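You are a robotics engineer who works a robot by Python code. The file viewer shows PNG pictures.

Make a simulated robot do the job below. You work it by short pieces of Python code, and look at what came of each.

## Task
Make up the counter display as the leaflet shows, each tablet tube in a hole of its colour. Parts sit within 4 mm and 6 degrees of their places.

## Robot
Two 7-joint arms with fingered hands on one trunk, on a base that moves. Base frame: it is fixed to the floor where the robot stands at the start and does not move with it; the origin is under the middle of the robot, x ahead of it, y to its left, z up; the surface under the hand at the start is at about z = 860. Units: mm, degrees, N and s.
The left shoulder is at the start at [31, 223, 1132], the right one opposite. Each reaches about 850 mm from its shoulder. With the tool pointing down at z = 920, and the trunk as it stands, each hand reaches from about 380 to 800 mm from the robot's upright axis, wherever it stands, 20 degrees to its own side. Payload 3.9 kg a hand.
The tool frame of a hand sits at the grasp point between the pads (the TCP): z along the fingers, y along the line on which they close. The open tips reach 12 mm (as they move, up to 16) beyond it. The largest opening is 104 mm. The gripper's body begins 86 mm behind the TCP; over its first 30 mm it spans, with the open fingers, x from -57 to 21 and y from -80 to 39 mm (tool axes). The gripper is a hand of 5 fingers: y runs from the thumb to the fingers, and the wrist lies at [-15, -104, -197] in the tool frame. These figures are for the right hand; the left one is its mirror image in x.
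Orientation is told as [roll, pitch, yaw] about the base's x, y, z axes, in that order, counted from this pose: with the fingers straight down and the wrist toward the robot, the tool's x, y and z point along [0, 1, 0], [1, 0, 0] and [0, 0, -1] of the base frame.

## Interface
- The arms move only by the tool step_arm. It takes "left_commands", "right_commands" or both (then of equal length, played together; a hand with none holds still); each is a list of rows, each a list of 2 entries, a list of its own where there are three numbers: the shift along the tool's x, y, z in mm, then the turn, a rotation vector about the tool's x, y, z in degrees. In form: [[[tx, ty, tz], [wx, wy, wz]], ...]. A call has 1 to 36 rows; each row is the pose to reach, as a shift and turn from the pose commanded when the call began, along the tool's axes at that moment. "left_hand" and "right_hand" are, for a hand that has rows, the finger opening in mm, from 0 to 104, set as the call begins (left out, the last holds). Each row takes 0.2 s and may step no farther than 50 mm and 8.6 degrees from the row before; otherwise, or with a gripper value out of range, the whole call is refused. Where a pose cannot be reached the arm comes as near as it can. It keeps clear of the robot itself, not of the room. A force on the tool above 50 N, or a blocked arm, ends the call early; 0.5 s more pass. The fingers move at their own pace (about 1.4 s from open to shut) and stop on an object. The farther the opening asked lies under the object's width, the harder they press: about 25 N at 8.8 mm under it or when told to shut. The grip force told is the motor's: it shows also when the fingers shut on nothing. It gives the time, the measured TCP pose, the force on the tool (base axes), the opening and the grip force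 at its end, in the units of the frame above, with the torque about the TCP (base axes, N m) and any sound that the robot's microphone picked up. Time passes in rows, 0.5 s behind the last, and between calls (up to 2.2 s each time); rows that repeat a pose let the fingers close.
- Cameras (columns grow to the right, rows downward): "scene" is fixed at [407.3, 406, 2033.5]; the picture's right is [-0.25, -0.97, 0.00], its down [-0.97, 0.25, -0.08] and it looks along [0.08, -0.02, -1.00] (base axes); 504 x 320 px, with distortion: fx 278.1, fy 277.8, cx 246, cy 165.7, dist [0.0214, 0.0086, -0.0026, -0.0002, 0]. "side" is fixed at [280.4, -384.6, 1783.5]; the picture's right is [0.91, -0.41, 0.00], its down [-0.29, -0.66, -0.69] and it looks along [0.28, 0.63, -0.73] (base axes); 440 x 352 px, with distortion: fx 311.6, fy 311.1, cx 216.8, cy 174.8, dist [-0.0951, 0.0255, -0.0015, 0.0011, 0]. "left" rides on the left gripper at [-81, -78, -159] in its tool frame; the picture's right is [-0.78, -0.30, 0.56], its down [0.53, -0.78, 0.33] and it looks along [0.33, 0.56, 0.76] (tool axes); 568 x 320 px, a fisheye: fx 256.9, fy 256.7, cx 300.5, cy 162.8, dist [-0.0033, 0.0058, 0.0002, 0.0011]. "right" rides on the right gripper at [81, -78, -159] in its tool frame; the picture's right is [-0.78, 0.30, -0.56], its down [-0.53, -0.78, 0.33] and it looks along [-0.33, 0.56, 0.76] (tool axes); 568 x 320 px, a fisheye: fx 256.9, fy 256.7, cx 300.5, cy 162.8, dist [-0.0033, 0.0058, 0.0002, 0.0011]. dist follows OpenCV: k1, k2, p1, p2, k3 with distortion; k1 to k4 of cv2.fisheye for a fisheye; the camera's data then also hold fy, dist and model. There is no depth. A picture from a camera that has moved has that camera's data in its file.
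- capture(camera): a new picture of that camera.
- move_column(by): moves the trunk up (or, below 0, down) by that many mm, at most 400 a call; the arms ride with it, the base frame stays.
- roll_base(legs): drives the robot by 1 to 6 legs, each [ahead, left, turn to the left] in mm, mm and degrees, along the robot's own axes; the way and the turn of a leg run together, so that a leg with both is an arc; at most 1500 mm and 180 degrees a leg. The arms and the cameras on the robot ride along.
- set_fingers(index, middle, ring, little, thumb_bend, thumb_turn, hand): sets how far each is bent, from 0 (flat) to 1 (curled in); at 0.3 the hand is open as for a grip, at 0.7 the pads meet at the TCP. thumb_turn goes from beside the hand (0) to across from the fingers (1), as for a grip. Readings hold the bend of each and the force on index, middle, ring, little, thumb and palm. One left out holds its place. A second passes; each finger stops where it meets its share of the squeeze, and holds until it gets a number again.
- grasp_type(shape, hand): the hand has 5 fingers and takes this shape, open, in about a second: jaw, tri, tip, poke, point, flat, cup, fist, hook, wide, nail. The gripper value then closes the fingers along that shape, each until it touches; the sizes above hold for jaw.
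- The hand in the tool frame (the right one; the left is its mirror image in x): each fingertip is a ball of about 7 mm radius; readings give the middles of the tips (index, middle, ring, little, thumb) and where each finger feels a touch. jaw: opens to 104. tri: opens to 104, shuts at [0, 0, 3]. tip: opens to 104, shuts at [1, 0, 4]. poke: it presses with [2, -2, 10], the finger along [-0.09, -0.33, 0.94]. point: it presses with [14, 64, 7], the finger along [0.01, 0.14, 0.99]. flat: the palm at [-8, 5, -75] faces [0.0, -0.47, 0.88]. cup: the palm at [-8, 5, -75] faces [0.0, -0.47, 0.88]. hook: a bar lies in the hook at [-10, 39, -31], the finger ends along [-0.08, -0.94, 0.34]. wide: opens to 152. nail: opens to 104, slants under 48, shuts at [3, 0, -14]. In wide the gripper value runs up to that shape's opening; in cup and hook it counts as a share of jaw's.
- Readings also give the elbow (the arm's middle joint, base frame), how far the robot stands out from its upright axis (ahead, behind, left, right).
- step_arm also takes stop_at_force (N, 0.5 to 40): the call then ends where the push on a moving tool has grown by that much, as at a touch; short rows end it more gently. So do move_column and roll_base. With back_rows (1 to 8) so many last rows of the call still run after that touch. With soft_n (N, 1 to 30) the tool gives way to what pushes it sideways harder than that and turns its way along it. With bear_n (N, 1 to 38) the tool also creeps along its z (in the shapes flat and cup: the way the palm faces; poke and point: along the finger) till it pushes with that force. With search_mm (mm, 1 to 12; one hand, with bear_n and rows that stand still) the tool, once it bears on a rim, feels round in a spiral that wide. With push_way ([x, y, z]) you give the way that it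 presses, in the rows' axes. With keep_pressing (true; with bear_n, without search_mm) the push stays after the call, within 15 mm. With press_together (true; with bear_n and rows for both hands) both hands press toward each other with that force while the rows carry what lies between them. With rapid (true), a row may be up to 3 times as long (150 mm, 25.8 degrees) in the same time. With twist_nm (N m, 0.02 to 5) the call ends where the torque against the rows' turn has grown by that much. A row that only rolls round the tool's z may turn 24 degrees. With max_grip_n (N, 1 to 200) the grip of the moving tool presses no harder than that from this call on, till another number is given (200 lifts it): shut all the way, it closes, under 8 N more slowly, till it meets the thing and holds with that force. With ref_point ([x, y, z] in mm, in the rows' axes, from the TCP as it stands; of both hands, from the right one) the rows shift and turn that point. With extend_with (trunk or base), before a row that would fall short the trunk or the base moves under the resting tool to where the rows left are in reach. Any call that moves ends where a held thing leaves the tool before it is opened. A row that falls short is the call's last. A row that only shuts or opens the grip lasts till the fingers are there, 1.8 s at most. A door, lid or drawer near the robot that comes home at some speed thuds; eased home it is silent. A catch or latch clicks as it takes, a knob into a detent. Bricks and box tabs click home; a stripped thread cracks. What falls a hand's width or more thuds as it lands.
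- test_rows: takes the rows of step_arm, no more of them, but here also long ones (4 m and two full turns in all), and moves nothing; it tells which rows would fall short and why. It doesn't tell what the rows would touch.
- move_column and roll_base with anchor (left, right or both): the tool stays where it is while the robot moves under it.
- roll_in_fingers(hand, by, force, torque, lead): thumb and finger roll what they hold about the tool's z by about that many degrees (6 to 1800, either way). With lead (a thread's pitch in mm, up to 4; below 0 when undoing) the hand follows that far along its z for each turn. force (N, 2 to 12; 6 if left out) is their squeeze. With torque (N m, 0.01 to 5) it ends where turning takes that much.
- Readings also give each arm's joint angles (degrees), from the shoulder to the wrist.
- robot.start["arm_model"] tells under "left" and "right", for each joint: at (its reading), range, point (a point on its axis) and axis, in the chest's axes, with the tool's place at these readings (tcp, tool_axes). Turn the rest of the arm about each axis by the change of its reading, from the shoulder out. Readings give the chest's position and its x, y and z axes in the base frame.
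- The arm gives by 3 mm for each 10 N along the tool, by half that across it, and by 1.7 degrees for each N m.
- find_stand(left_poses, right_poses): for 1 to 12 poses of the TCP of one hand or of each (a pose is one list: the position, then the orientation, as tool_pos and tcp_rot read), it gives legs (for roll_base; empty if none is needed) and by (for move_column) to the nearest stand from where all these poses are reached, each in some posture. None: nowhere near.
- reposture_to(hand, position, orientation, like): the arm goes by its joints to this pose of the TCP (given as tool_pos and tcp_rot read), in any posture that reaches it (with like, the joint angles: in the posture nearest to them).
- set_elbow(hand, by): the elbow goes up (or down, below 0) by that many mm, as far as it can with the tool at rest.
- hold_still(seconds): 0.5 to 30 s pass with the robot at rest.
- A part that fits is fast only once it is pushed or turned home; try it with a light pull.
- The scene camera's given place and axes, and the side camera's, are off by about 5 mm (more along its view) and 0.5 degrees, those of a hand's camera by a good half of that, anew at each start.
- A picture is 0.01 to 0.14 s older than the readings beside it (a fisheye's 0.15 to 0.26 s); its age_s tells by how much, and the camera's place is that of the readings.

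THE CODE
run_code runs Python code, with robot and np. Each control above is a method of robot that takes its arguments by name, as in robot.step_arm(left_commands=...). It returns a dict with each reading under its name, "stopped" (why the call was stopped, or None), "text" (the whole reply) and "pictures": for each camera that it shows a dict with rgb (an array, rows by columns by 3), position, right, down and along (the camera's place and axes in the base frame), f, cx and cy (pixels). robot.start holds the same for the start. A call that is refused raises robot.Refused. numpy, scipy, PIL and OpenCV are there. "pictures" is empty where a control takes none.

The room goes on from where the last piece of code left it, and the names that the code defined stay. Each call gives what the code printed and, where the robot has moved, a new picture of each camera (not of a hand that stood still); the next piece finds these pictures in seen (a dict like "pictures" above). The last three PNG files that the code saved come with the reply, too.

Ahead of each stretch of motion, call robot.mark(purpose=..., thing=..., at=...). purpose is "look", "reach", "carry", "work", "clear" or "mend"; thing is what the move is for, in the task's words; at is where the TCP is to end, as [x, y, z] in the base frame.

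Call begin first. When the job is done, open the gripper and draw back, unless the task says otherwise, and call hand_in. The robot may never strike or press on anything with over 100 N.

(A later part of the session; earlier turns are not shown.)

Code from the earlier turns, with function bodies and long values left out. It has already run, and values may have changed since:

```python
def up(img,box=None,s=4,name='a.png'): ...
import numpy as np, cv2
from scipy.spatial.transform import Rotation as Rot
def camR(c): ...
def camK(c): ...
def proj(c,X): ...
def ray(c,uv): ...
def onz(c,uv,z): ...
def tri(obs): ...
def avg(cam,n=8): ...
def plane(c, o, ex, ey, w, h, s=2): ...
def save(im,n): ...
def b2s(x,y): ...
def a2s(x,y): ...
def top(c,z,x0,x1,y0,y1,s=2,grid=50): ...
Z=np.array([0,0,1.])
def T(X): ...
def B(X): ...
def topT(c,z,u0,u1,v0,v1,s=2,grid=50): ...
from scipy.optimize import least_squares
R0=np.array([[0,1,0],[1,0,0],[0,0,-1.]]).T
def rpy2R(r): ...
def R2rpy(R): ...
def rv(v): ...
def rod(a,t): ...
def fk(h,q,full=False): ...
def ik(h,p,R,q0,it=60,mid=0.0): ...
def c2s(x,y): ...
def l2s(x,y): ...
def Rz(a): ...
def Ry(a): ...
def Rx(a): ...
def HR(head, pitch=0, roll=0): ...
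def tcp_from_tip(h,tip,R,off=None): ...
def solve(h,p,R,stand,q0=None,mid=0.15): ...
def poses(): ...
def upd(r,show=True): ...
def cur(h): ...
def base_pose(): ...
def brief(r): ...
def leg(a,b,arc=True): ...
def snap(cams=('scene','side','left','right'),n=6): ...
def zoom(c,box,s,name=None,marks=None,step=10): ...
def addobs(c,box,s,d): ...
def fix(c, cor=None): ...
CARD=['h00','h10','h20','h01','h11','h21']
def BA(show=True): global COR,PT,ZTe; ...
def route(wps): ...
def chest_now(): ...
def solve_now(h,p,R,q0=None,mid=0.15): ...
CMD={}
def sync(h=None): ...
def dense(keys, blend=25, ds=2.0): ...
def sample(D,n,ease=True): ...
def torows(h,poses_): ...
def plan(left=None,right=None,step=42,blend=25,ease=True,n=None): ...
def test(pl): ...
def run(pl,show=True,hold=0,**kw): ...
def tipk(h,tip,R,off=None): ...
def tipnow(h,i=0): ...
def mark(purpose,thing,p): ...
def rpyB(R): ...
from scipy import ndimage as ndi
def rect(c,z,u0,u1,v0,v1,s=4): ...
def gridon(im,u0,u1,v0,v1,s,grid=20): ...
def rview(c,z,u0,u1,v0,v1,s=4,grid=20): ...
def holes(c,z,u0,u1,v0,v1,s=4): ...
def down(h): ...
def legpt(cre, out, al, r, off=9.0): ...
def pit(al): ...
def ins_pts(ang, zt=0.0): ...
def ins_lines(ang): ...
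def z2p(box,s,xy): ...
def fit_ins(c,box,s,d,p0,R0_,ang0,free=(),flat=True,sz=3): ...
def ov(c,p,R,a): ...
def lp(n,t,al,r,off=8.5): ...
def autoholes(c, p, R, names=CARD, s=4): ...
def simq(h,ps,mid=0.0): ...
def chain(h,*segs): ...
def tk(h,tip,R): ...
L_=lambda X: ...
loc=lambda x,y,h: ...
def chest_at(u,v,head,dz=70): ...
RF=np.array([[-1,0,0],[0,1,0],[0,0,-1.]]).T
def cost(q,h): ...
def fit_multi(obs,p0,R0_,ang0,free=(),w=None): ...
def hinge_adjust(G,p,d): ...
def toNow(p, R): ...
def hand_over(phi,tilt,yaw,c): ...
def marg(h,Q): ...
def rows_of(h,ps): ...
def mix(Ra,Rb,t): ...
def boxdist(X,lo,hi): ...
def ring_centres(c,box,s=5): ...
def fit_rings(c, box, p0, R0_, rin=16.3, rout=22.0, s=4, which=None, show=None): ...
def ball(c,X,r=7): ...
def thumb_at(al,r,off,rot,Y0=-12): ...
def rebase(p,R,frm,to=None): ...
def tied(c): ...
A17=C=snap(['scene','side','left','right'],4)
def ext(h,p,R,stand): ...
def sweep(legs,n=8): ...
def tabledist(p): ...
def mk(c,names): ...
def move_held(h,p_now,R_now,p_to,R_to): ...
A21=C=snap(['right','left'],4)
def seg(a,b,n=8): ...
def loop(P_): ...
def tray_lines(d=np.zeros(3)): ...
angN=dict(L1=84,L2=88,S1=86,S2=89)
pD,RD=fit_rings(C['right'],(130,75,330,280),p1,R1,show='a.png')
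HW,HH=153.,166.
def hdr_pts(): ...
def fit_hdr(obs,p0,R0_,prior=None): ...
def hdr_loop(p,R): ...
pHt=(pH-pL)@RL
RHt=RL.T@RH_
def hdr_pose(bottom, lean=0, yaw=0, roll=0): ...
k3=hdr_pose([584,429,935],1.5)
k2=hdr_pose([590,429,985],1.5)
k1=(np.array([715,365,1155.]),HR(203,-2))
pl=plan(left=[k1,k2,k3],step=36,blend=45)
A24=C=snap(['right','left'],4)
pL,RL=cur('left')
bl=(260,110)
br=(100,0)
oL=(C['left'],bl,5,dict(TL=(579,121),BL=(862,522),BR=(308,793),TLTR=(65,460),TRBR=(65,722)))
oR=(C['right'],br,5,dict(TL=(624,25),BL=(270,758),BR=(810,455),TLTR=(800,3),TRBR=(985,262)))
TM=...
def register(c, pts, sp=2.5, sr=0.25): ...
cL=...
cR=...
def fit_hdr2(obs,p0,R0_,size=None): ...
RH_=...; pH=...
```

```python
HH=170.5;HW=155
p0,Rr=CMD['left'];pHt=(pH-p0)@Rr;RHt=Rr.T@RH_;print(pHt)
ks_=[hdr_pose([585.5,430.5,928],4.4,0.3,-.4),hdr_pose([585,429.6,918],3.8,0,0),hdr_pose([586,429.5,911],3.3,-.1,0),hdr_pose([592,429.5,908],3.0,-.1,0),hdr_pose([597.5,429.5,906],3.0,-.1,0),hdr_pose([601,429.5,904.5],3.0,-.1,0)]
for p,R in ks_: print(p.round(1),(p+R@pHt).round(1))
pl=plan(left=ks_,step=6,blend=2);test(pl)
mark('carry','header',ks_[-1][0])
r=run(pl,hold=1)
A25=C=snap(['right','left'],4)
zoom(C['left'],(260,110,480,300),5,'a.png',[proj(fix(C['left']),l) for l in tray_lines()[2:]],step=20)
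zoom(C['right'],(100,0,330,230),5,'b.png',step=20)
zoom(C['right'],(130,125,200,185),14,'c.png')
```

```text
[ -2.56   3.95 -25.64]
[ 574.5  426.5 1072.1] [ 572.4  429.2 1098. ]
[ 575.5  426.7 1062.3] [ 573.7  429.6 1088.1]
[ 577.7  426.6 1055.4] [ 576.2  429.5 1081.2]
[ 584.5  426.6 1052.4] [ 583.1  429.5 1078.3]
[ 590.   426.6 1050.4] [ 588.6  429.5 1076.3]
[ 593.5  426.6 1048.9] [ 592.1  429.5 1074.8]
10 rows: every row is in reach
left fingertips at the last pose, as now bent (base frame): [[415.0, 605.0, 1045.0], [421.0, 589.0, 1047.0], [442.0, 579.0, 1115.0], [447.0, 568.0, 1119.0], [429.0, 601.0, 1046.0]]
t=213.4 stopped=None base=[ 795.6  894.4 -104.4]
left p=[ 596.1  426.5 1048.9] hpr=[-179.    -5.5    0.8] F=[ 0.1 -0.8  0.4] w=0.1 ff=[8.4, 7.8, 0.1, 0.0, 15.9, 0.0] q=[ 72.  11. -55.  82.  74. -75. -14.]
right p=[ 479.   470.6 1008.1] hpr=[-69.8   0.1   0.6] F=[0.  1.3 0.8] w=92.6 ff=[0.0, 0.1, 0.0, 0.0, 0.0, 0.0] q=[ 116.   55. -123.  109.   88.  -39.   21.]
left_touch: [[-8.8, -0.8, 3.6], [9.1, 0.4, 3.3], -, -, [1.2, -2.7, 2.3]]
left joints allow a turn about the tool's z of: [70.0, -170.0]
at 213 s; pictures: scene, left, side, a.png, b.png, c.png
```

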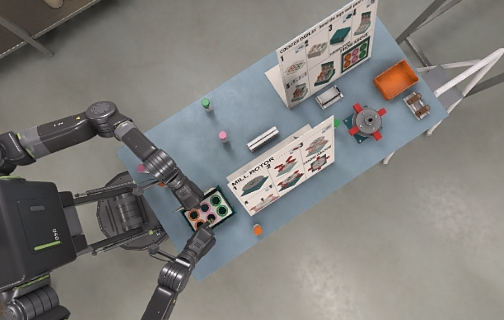

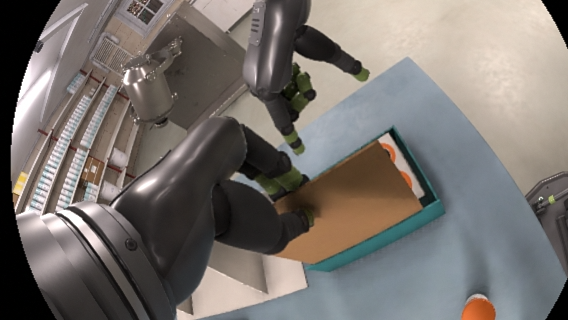

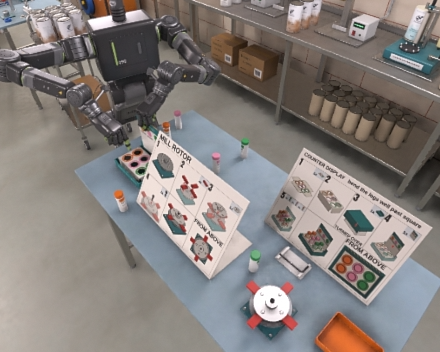

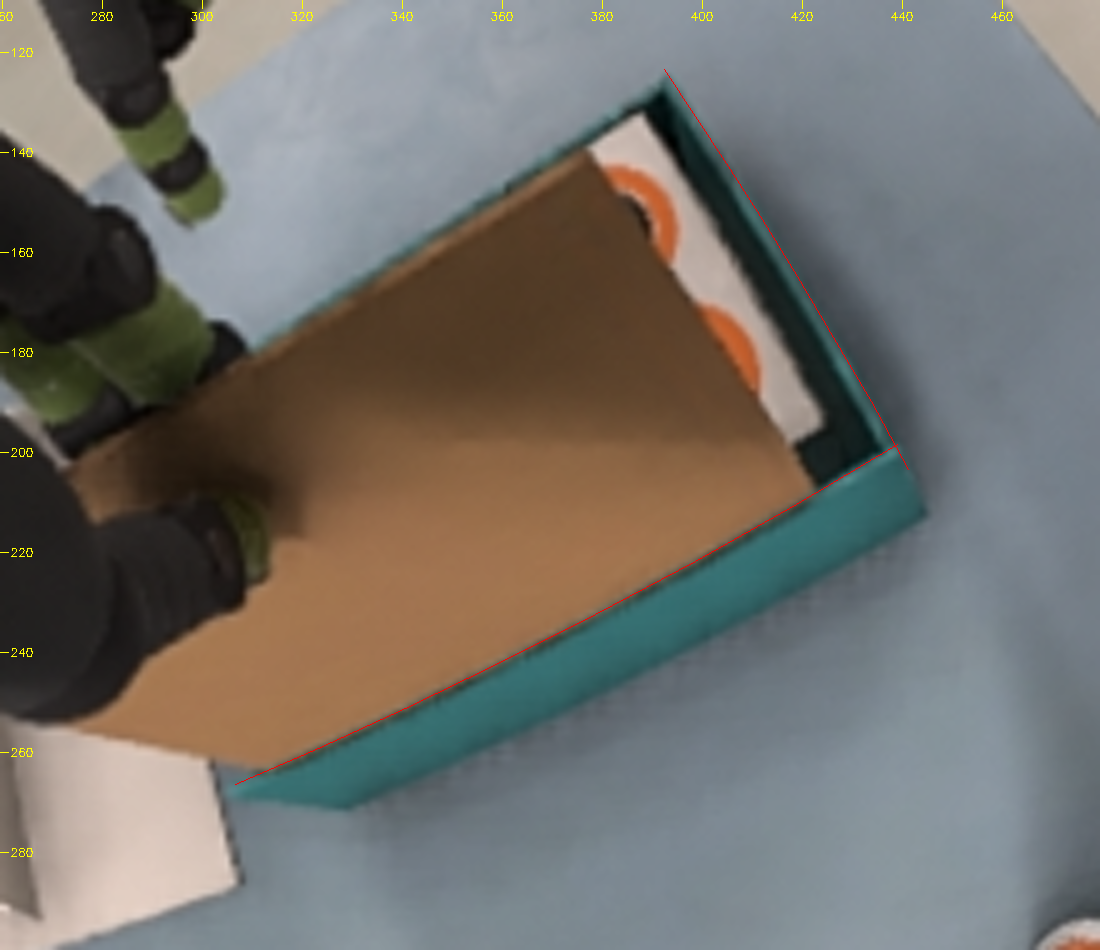

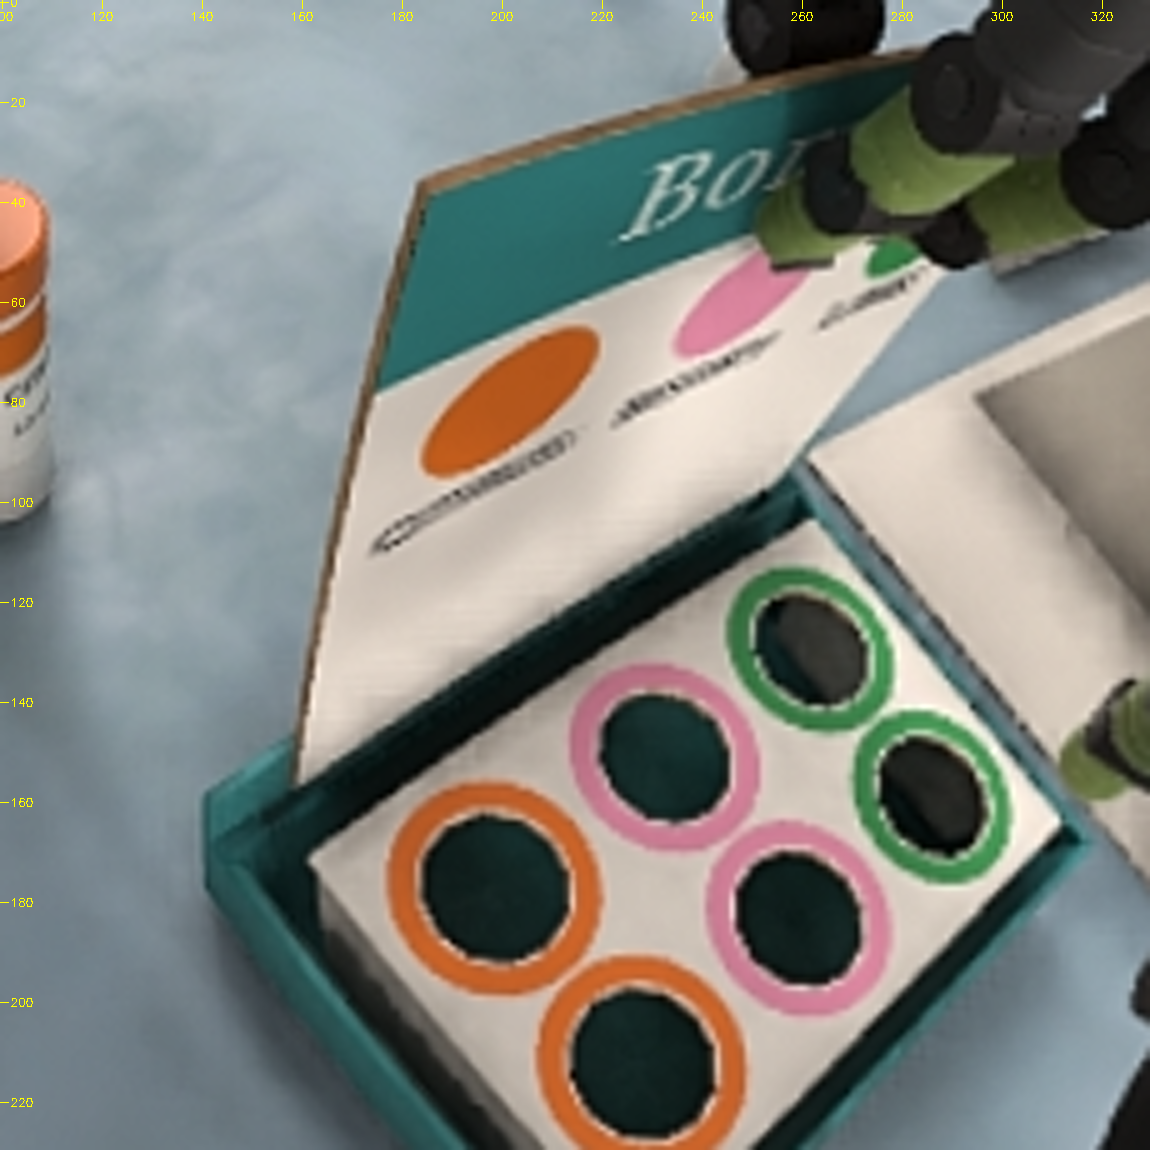

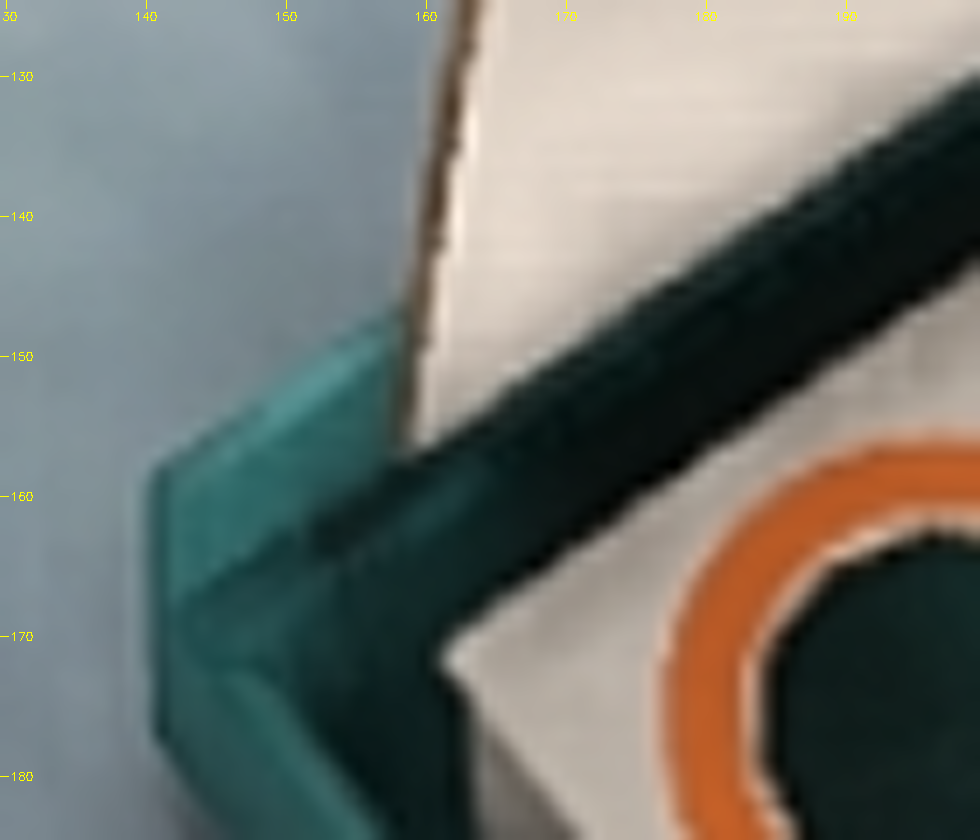

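```python
def gam(c,box,s,g=.5,step=10):
    o=dict(c);o['rgb']=(255*(c['rgb']/255.)**g).astype(np.uint8);return zoom(o,box,s,step=step)
C2=snap(['right'],16)
save(np.vstack([np.hstack([gam(A24['right'],(235,80,280,120),12),gam(C2['right'],(235,80,280,120),12)]),np.hstack([gam(A24['right'],(135,140,180,180),12),gam(C2['right'],(135,140,180,180),12)])]),'a.png')
save(gam(A21['right'],(255,95,305,140),16),'b.png')
d=np.array([2.,0,0])
cL=register(C['left'],[(TM[n]+d,z2p(bl,5,xy)) for n,xy in dict(tBL=(897,450),tBR=(230,791),tBLb=(927,515),tBRb=(348,808),tFL=(665,83)).items()])
pH,RH_=fit_hdr2([(cL,bl,5,dict(TL=(586,147),TLBL=(812,485),TLTR=(65,468),TRBR=(75,728),TRBR2=(250,768))),(cR,br,5,dict(TL=(421,183),BL=(296,790),BR=(770,487),TLTR=(900,54),TRBR=(940,280)))],pH+[14,0,-30],HR(180),size=(154.5,170.5))
for n,(a,b) in dict(TL=((586,147),(421,183))).items(): print(n,tri([(cL,z2p(bl,5,a)),(cR,z2p(br,5,b))]))
```

```text
reg left [ 0.92  0.49  0.42 -0.01  0.04 -0.09] res px [-0.   0.2  1.1 -0.  -0.2  0.  -0.8  0.2  0.2 -0.8]
hdr top [ 595.1  427.6 1075.1] bottom [594.7 423.7 904.6] hpr [-179.9   -0.1    1.3] size 154.5 170.5 res [ 0.  -0.   0.1  0.5  0.1  0.9  0.3  0.1 -0.8  0.   2.  -1.6  0.  -0.1]
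TL (array([ 595.04,  504.87, 1073.4 ]), [0.1, 0.1])
at 213 s; pictures: a.png, b.png
```

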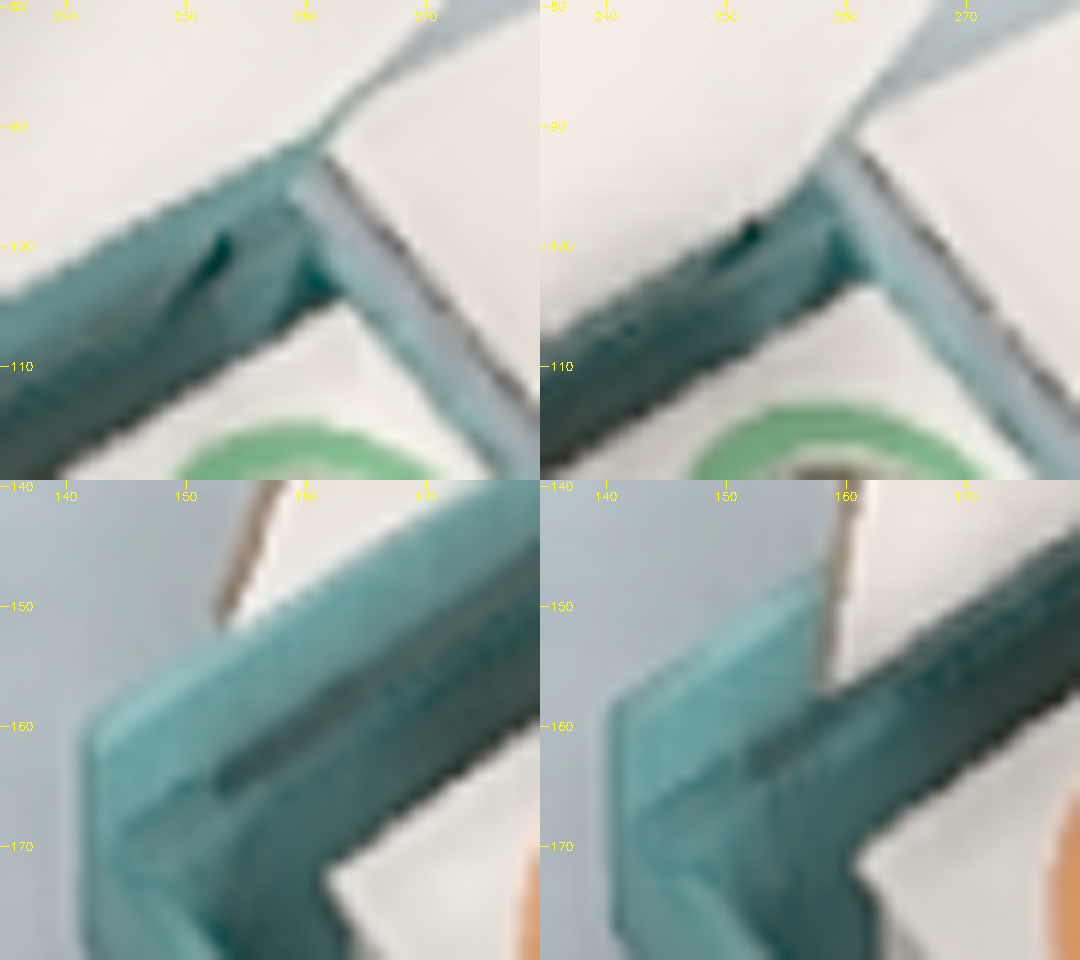

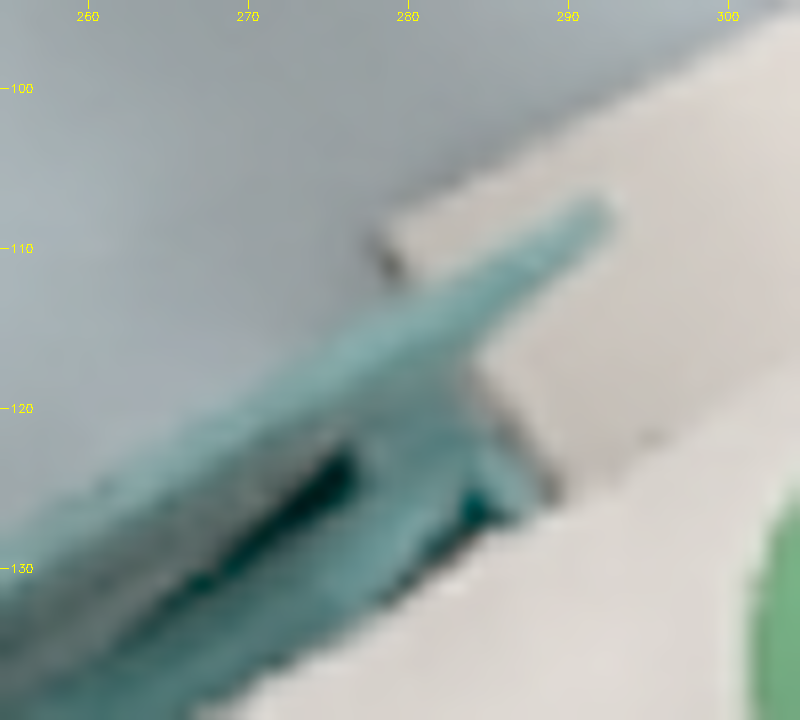

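```python
p0,Rr=CMD['left'];pHt=(pH-p0)@Rr;RHt=Rr.T@RH_
ks_=[hdr_pose([594.6,v,z],0,0,ro) for v,z,ro in[(426.2,904.5,.6),(428.4,904,0),(428.4,902,0),(428.4,899.5,0),(428.4,896.5,0),(428.4,893,0),(428.4,889,0)]]
print([k[0].round(1) for k in ks_],p0)
mark('work','header: push it down into the slot',ks_[-1][0]-Z*24)
r=run({'left':ks_},stop_at_force=6)
A26=C=snap(['right','left'],4)
save(np.hstack([gam(C['right'],(235,80,280,120),12),gam(C['right'],(135,140,180,180),12)]),'a.png')
zoom(C['right'],(100,0,330,230),4,'b.png',step=20)
```

```text
[array([ 593.1,  427.3, 1048.8]), array([ 593.1,  428. , 1048.3]), array([ 593.1,  428. , 1046.3]), array([ 593.1,  428. , 1043.8]), array([ 593.1,  428. , 1040.8]), array([ 593.1,  428. , 1037.3]), array([ 593.1,  428. , 1033.3])] [ 593.49  426.61 1048.89]
t=215.3 stopped=None base=[ 795.6  894.4 -104.4]
left p=[ 593.9  426.2 1033.9] hpr=[-178.8   -5.5    0.1] F=[ 0.1 -1.1 -0.8] w=0.1 ff=[8.1, 7.9, 0.1, 0.0, 16.0, 0.0] q=[ 70.  11. -55.  82.  74. -74. -15.]
right p=[ 479.   470.6 1008.1] hpr=[-69.8   0.1   0.6] F=[-0.3  0.5 -0.1] w=92.6 ff=[0.1, 0.0, 0.0, 0.0, 0.1, 0.1] q=[ 116.   55. -123.  109.   88.  -39.   21.]
left_touch: [[-8.6, -1.2, 3.5], [8.9, 0.0, 3.5], -, -, [0.8, -2.6, 3.4]]
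left joints allow a turn about the tool's z of: [70.0, -170.0]
at 215 s; pictures: scene, left, side, a.png, b.png
```

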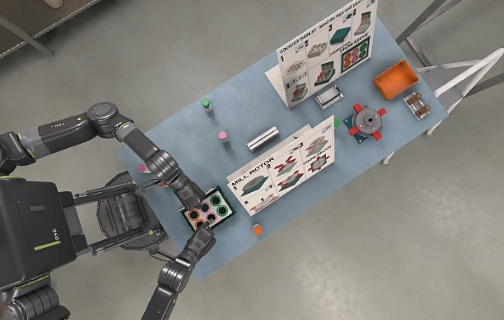

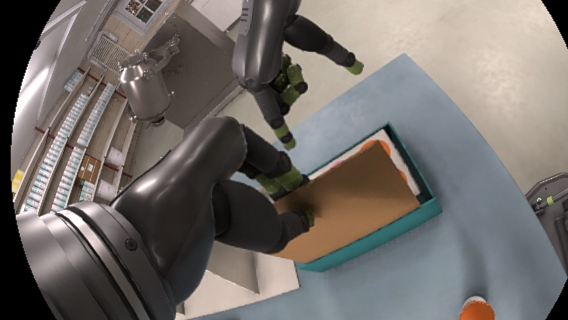

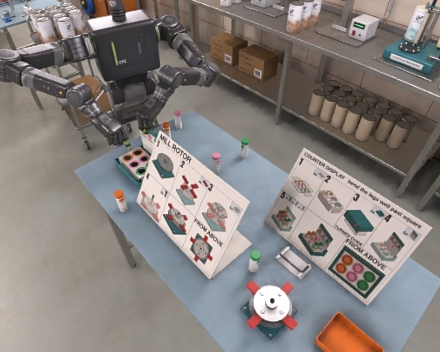

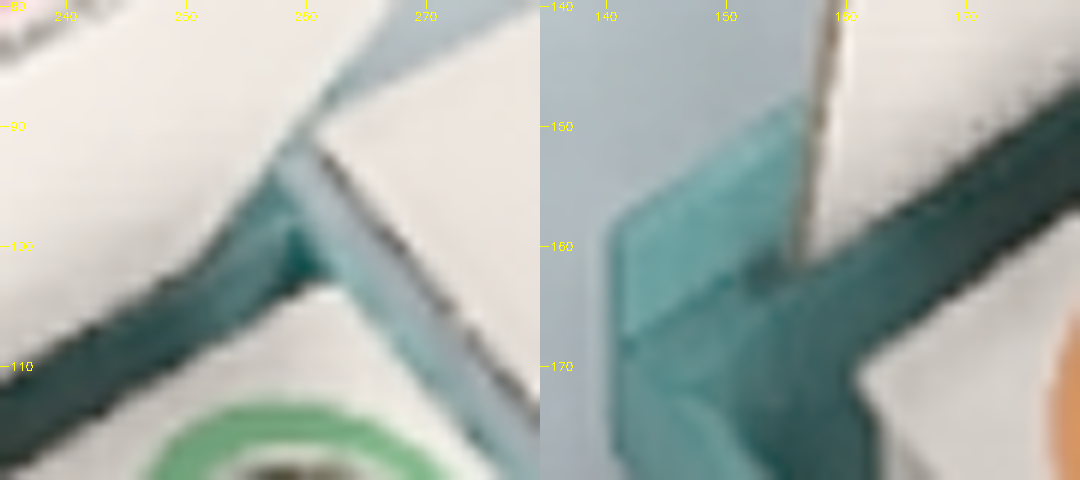

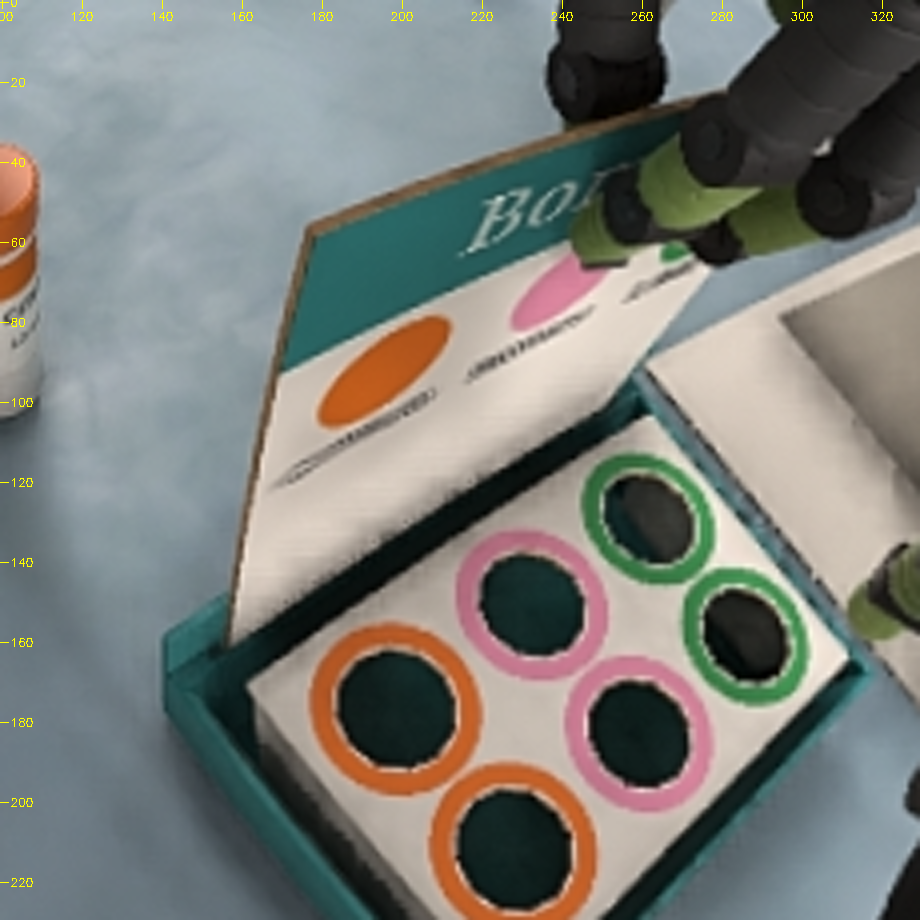

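```python
ks_=[hdr_pose([594.8,429.2,z],0,0,0) for z in(885,881,877,874,871,868.5,866.5,864.5,862.5,860.5)]
r=run({'left':ks_},stop_at_force=12)
A27=C=snap(['right','left'],4)
zoom(C['right'],(100,0,330,230),5,'b.png',step=20)
zoom(C['left'],(260,110,480,300),5,'a.png',step=20)
```

```text
t=217.7 stopped=None base=[ 795.6  894.4 -104.4]
left p=[ 594.7  427.7 1008.5] hpr=[-178.7   -6.    -0.2] F=[-0.3 -0.9  5.2] w=0.1 ff=[8.7, 8.5, 0.0, 0.0, 17.0, 0.2] q=[ 68.  12. -57.  83.  74. -71. -16.]
right p=[ 479.1  470.8 1008.1] hpr=[-69.8   0.1   0.6] F=[0.4 0.2 0.2] w=92.6 ff=[0.0, 0.0, 0.0, 0.0, 0.0, 0.0] q=[ 117.   55. -122.  109.   88.  -40.   21.]
left_touch: [[-7.8, 0.4, 3.8], [9.2, -0.5, 2.6], -, -, [1.5, -2.7, 2.7]]
left joints allow a turn about the tool's z of: [70.0, -170.0]
at 218 s; pictures: scene, left, side, b.png, a.png
```

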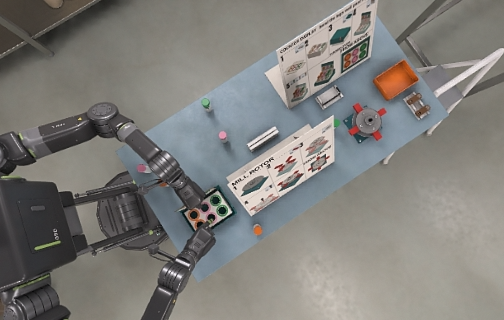

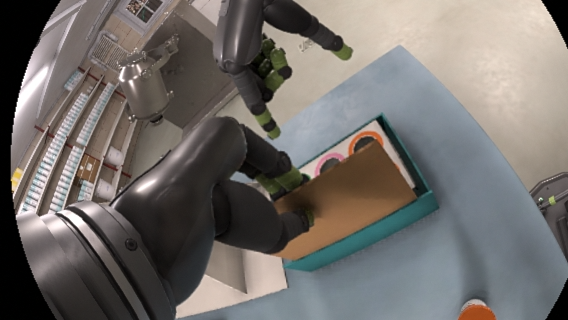

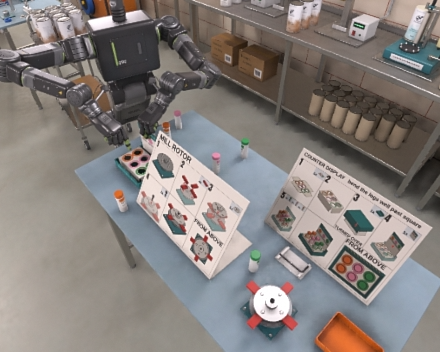

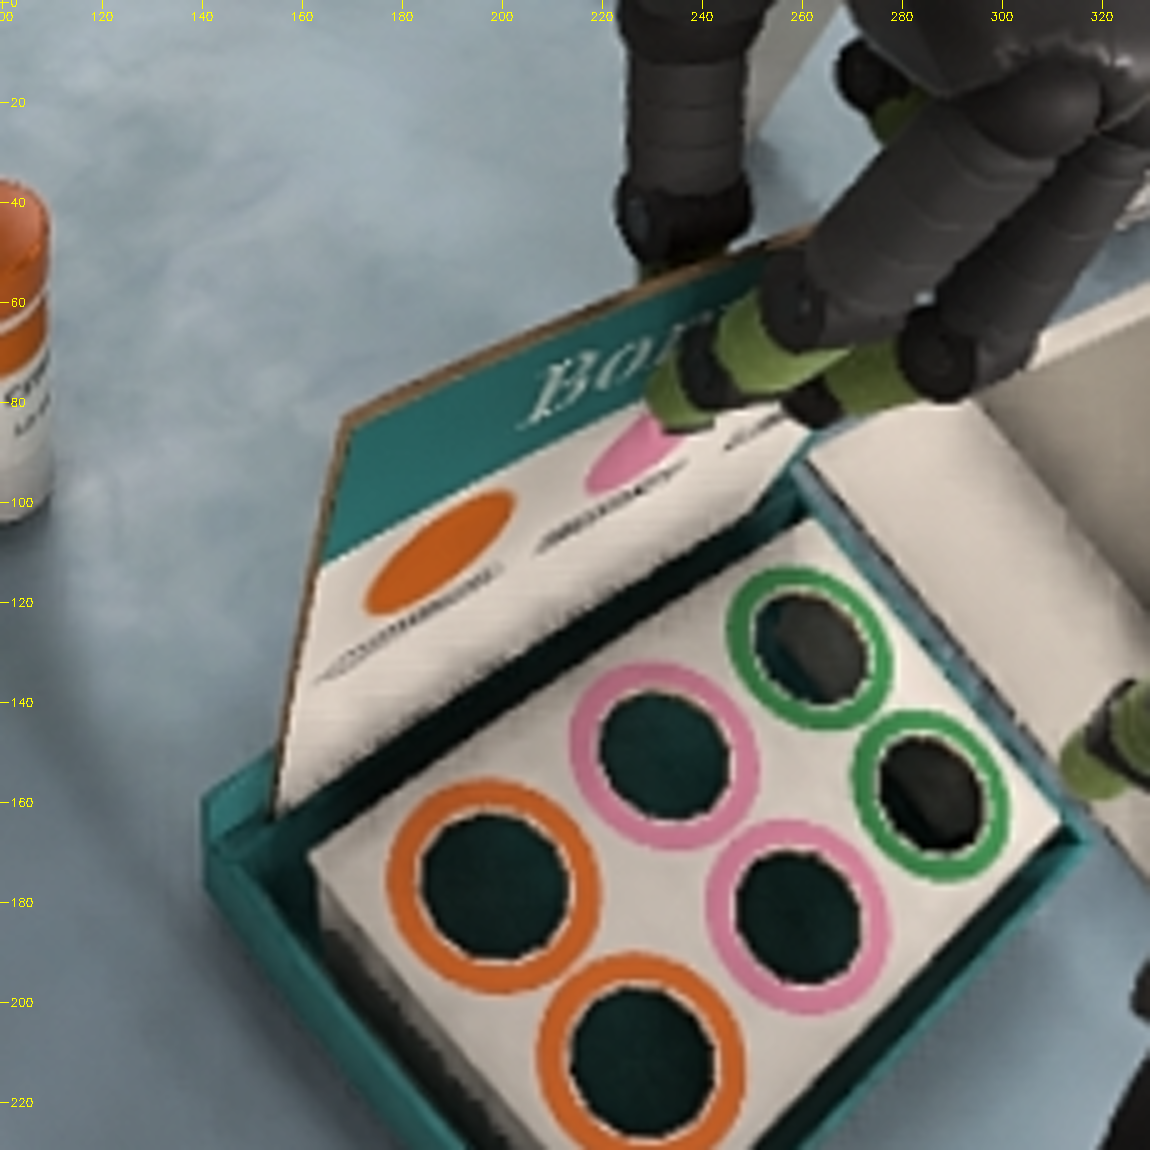

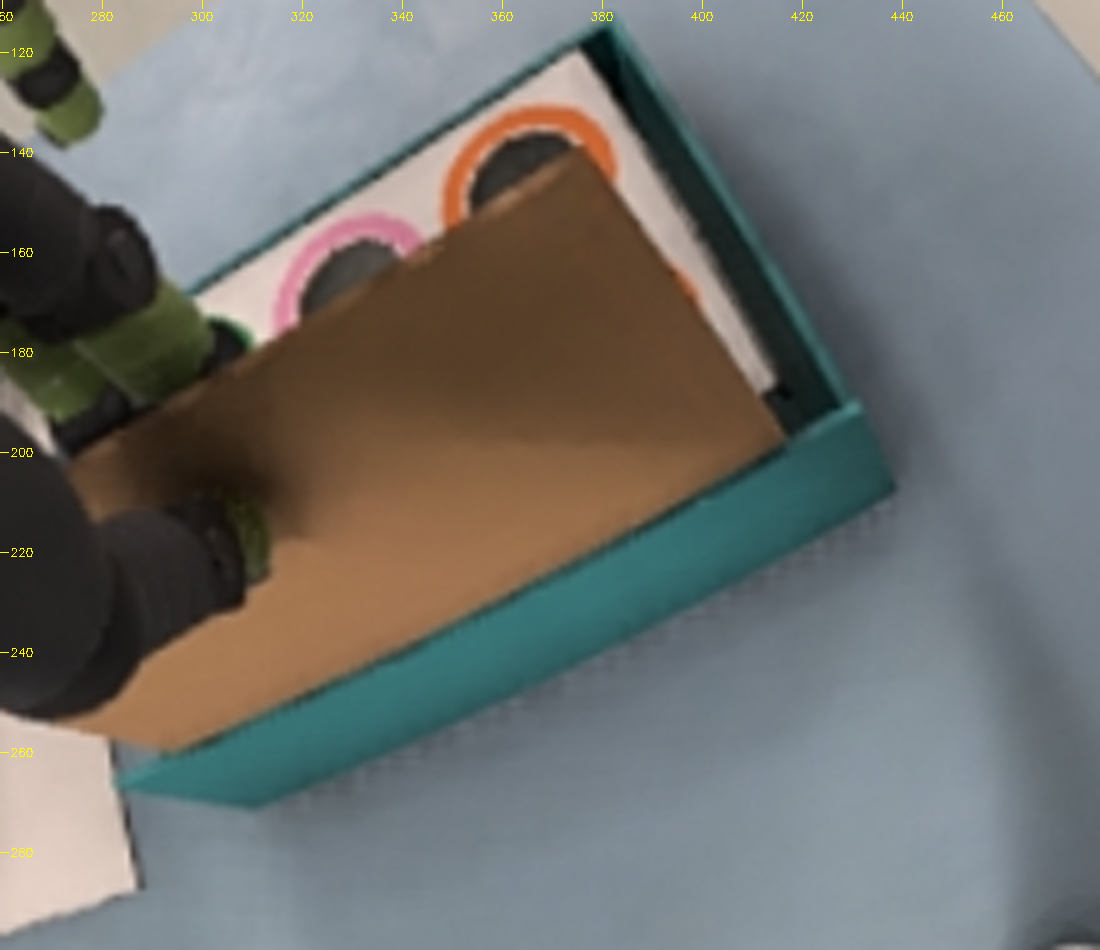

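```python
r=run({'left':[CMD['left']]*5},bear_n=12,push_way=down('left'))
C=snap(['right'],3)
a=cv2.cvtColor(A27['right']['rgb'],cv2.COLOR_RGB2GRAY).astype(np.float32);b=cv2.cvtColor(C['right']['rgb'],cv2.COLOR_RGB2GRAY).astype(np.float32)
def shift(a,b,box):
    t=a[box[1]:box[3],box[0]:box[2]];m=np.eye(2,3,dtype=np.float32);m[:,2]=box[:2]
    cc,m=cv2.findTransformECC(t,b,m,cv2.MOTION_TRANSLATION,(3,100,1e-6),None,1);return (m[:,2]-box[:2]).round(2)
print('header',shift(a,b,(160,75,205,125)),'deck',shift(a,b,(175,150,260,235)))
pD,RD=fit_rings(C['right'],(130,75,330,280),pD+[2,0,0],RD,show='a.png');print(Rot.from_matrix(RD@RF.T).as_rotvec(degrees=True))
cR2=cR
# deck centre through the tray-registered camera
print([onz(cR,proj(fix(C['right']),pD+RD@ins_pts(angN)[n]),909.0)[0].round(1) for n in CARD])
# tube size
zoom(A21['right'],(45,15,115,125),9,'b.png');zoom(A17['left'],(465,272,510,315),16,'c.png')
```

```text
t=218.9 stopped=None base=[ 795.6  894.4 -104.4]
left p=[ 594.8  427.3 1007.4] hpr=[-178.7   -6.3   -0.1] F=[-0.2 -1.1 12.3] w=0.1 ff=[9.5, 8.9, 0.0, 0.0, 18.4, 0.1] q=[ 68.  12. -57.  83.  74. -71. -16.]
right p=[ 479.   470.9 1008. ] hpr=[-69.8   0.    0.6] F=[-0.4 -0.1 -0.8] w=92.6 ff=[0.0, 0.0, 0.0, 0.0, 0.1, 0.1] q=[ 116.   55. -122.  108.   88.  -40.   21.]
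left_mean force: [0.51, -1.4, 9.63]
left_touch: [[-7.4, -0.2, 4.3], [8.7, -0.4, 2.0], -, -, [0.4, -2.8, 3.4]]
right_mean force: [0.02, -0.18, 0.11]
left joints allow a turn about the tool's z of: [70.0, -170.0]
header [ 0.15 -0.1 ] deck [ 0.04 -0.19]
rings p [528.8 427.2 903.3] rout 20.22 median px 0.5616823923563561
[-4.55  1.41 -0.94]
[array([504.4, 483.5, 909. ]), array([503.6, 431.2, 909. ]), array([502.8, 377.1, 909. ]), array([550.5, 483.4, 909. ]), array([550.5, 431.4, 909. ]), array([550.5, 377.7, 909. ])]
at 219 s; pictures: scene, side, a.png, b.png, c.png
```

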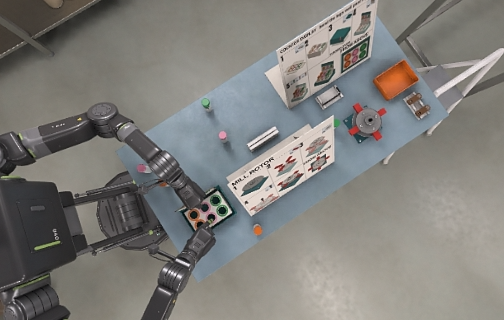

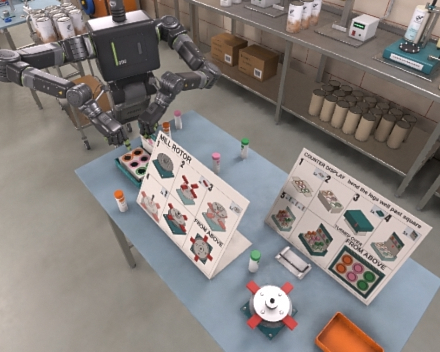

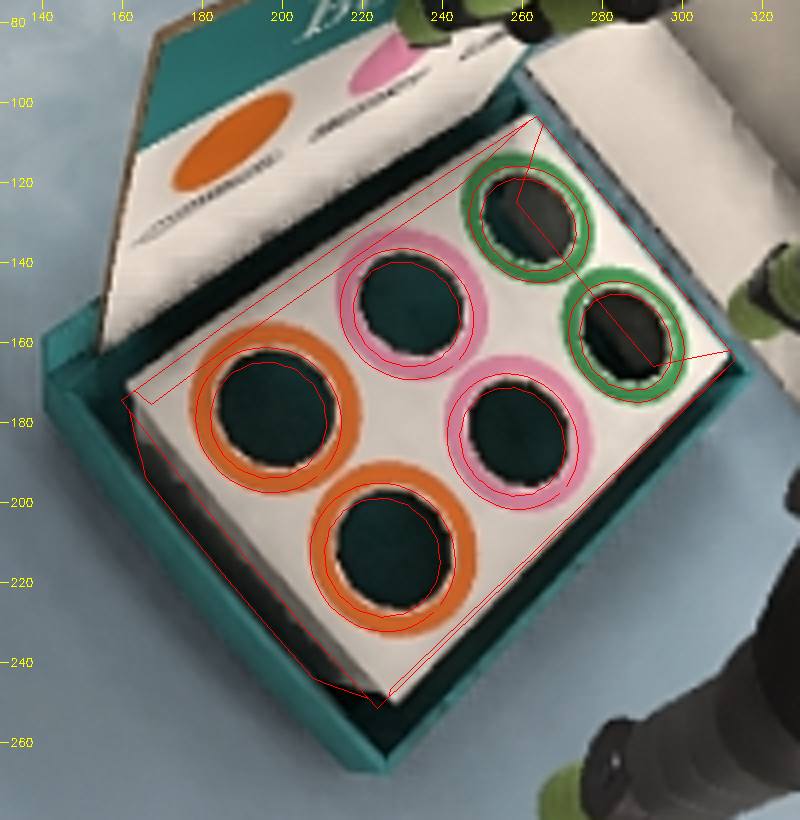

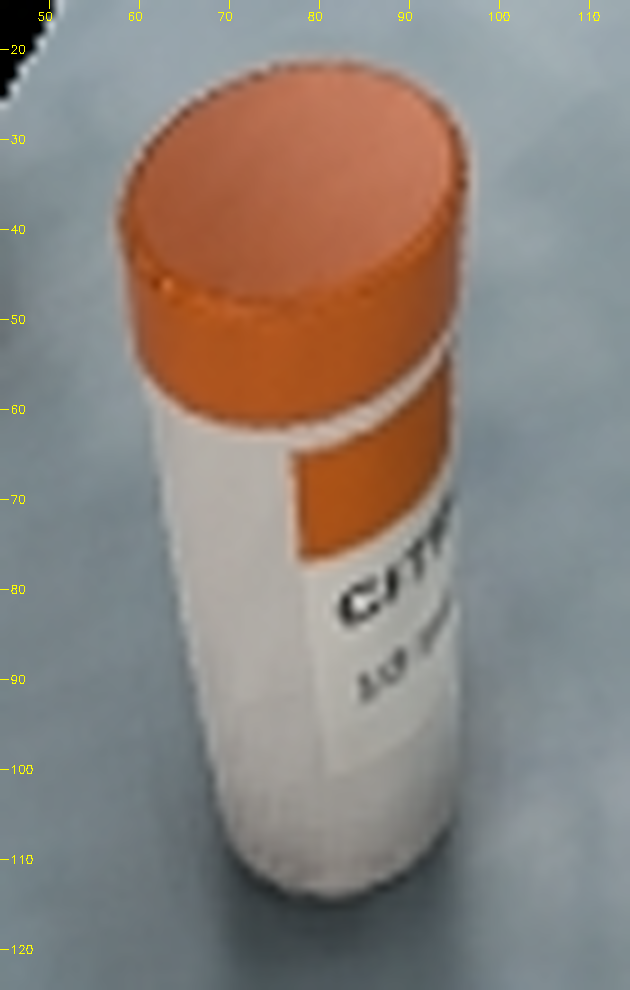

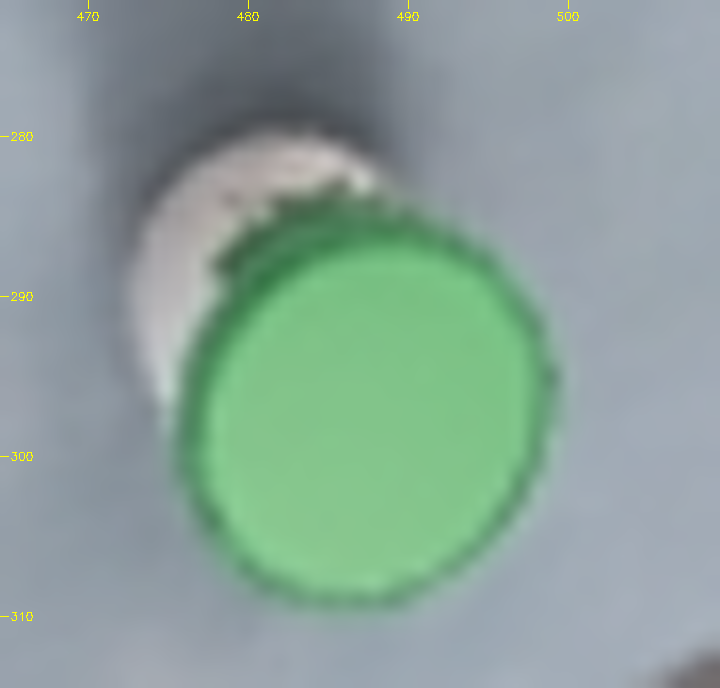

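```python
def circ(c,a,r,n=48):
    a=a/np.linalg.norm(a);e1=np.cross(a,[1,0,0.]);e1/=np.linalg.norm(e1);e2=np.cross(a,e1);t=np.linspace(0,2*np.pi,n+1)
    return c+r*(np.outer(np.cos(t),e1)+np.outer(np.sin(t),e2))
def tube_res(cf,d,top,a,Rc,Rb,H,hc):
    # a: unit axis pointing down; residuals in px
    r=[]
    for k,uv in d:
        if k in('top','capb','bot'):
            c_,rad={'top':(top,Rc-.4),'capb':(top+a*hc,Rc),'bot':(top+a*(H-.7),Rb-.3)}[k]
            dr=ray(cf,uv)[0];t=((c_-cf['position'])@a)/(dr@a);X=cf['position']+t*dr;e=(X-c_);n=e/np.linalg.norm(e)
            P0=c_+n*rad;tg=np.cross(a,n);u0=proj(cf,np.array([P0,P0+tg]));tt=u0[1]-u0[0];tt/=np.linalg.norm(tt);dd=uv-u0[0]
            r.append(dd[0]*tt[1]-dd[1]*tt[0])
        else:
            dr=ray(cf,uv)[0];n=np.cross(dr,a);n/=np.linalg.norm(n);dist=abs((top-cf['position'])@n)
            L_=np.linalg.norm(np.cross(top-cf['position'],a))/np.linalg.norm(np.cross(dr,a))
            r.append((dist-(Rb if k=='side' else Rc))/L_*cf['f'])
    return np.array(r)
def clicks(box,s,**kw): return [(k,z2p(box,s,xy)) for k,v in kw.items() for xy in v]
d1=clicks((45,15),9,top=[(118,220),(468,165),(325,62),(260,298),(190,110),(420,90),(400,255)],capb=[(265,428),(400,375),(165,400)],side=[(154,410),(218,800),(452,400),(461,790)],bot=[(335,897),(250,868),(430,850)])
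d2=clicks((465,272),16,top=[(185,450),(560,385),(350,610),(400,235),(260,300),(490,545),(230,570)],bot=[(128,305),(285,128),(175,180)])
c1,c2=fix(A21['right']),fix(A17['left']);dn=np.array([0,0,-1.])
def f(x):
    Rc,Rb,H,hc=x[4:]
    return np.r_[tube_res(c1,d1,np.r_[x[:2],862+H],dn,Rc,Rb,H,hc),tube_res(c2,d2,np.r_[x[2:4],862+H],dn,Rc,Rb,H,hc)]
so=least_squares(f,[727,508,900,194,15.5,14.5,90,15]);print(so.x.round(2),so.fun.round(1))
TB=tuple(so.x[4:])
def fit_deck(cf,rgb,p0,yaw0,z=909.,which=None,its=(6,3,1.5),show=None,box=None,free_z=False):
    P=ins_pts(angN);im=rgb.astype(np.float32);t=np.linspace(0,2*np.pi,48,endpoint=False);cir=np.c_[np.cos(t),np.sin(t),0*t]
    x=np.array([p0[0],p0[1],yaw0,0,23.4])
    def cen(x,n): return np.array([x[0],x[1],z+x[3]])+Rz(x[2])@RF@P[n]
    def samp(X):
        uv=proj(cf,X.reshape(-1,3)).astype(np.float32);return cv2.remap(im,uv[:,0][None],uv[:,1][None],cv2.INTER_LINEAR)[0].reshape(X.shape)
    for w in its:
        E=[]
        for n in (which or CARD):
            rs=x[4]+np.arange(-w-2.5,w+2.51,.25);X=cen(x,n)+rs[None,:,None]*cir[:,None,:];I=samp(X)+3
            sat={'0':(I[...,0]-I[...,2])/I[...,0],'1':(I[...,0]-I[...,1])/I[...,0],'2':(I[...,1]-I[...,0])/I[...,1]}[n[1]]
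            lum=I.mean(2);g=ndi.gaussian_filter1d(I[...,{'0':2,'1':1,'2':0}[n[1]]],1.5,axis=1,order=1)
            for i in range(len(t)):
                ok=[j for j in range(10,len(rs)-10) if sat[i,j-8]>.14 and abs(sat[i,j+9])<.17 and sat[i,j-8]-sat[i,j+9]>.12 and lum[i,j+9]>lum[i,j-8] and lum[i,j+9]>55]
                if ok:
                    j=max(ok,key=lambda j:g[i,j])
                    if g[i,j]>=g[i,j-1] and g[i,j]>=g[i,j+1]: E.append((n,proj(cf,X[i,j])[0]))
        UV=np.array([e[1] for e in E])
        def f(x):
            Xs=onz(cf,UV,z+x[3]);Cn={n:cen(x,n) for n in CARD}
            return np.r_[(np.linalg.norm(Xs-np.array([Cn[e[0]] for e in E]),axis=1)-x[4])/.4,x[3]/(3. if free_z else .02),(x[4]-23.4)/.2]
        so=least_squares(f,x,loss='cauchy');x=so.x
    print('deck',x.round(2),'n',len(E),'med mm',(np.median(np.abs(so.fun))*.4).round(2))
    Hs={n:cen(x,n) for n in CARD}
    return x,Hs
def deck_lines(cf,Hs): return [proj(cf,circ(Hs[n],Z,r)) for n in CARD for r in(16.2,23.4)]
xD,HS=fit_deck(cR,C['right']['rgb'],[527,429],0,free_z=True);xD,HS=fit_deck(cR,C['right']['rgb'],[527,429],0)
zoom(C['right'],(130,75,330,280),5,'a.png',deck_lines(cR,HS));print({k:v.round(1).tolist() for k,v in HS.items()})
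```

```text
[722.04 507.59 901.52 194.92  15.24  14.66  89.9   13.24] [ 0.2  0.8 -0.6 -1.3 -1.2 -0.6 -0.5  0.1 -0.4  0.2 -0.8  0.1 -0.1 -0.7  0.   0.2 -0.1  0.5  1.2  0.6  0.4 -0.2  0.6  0.8  0.4  1.   0.8]
deck [528.12 426.61   0.3   -1.49  23.39] n 266 med mm 0.23
deck [528.13 426.62   0.32  -1.48  23.39] n 266 med mm 0.22
{'h00': [503.7, 478.7, 907.5], 'h10': [504.0, 426.5, 907.5], 'h20': [504.3, 374.3, 907.5], 'h01': [551.9, 479.0, 907.5], 'h11': [552.2, 426.8, 907.5], 'h21': [552.5, 374.6, 907.5]}
at 219 s; pictures: a.png
```

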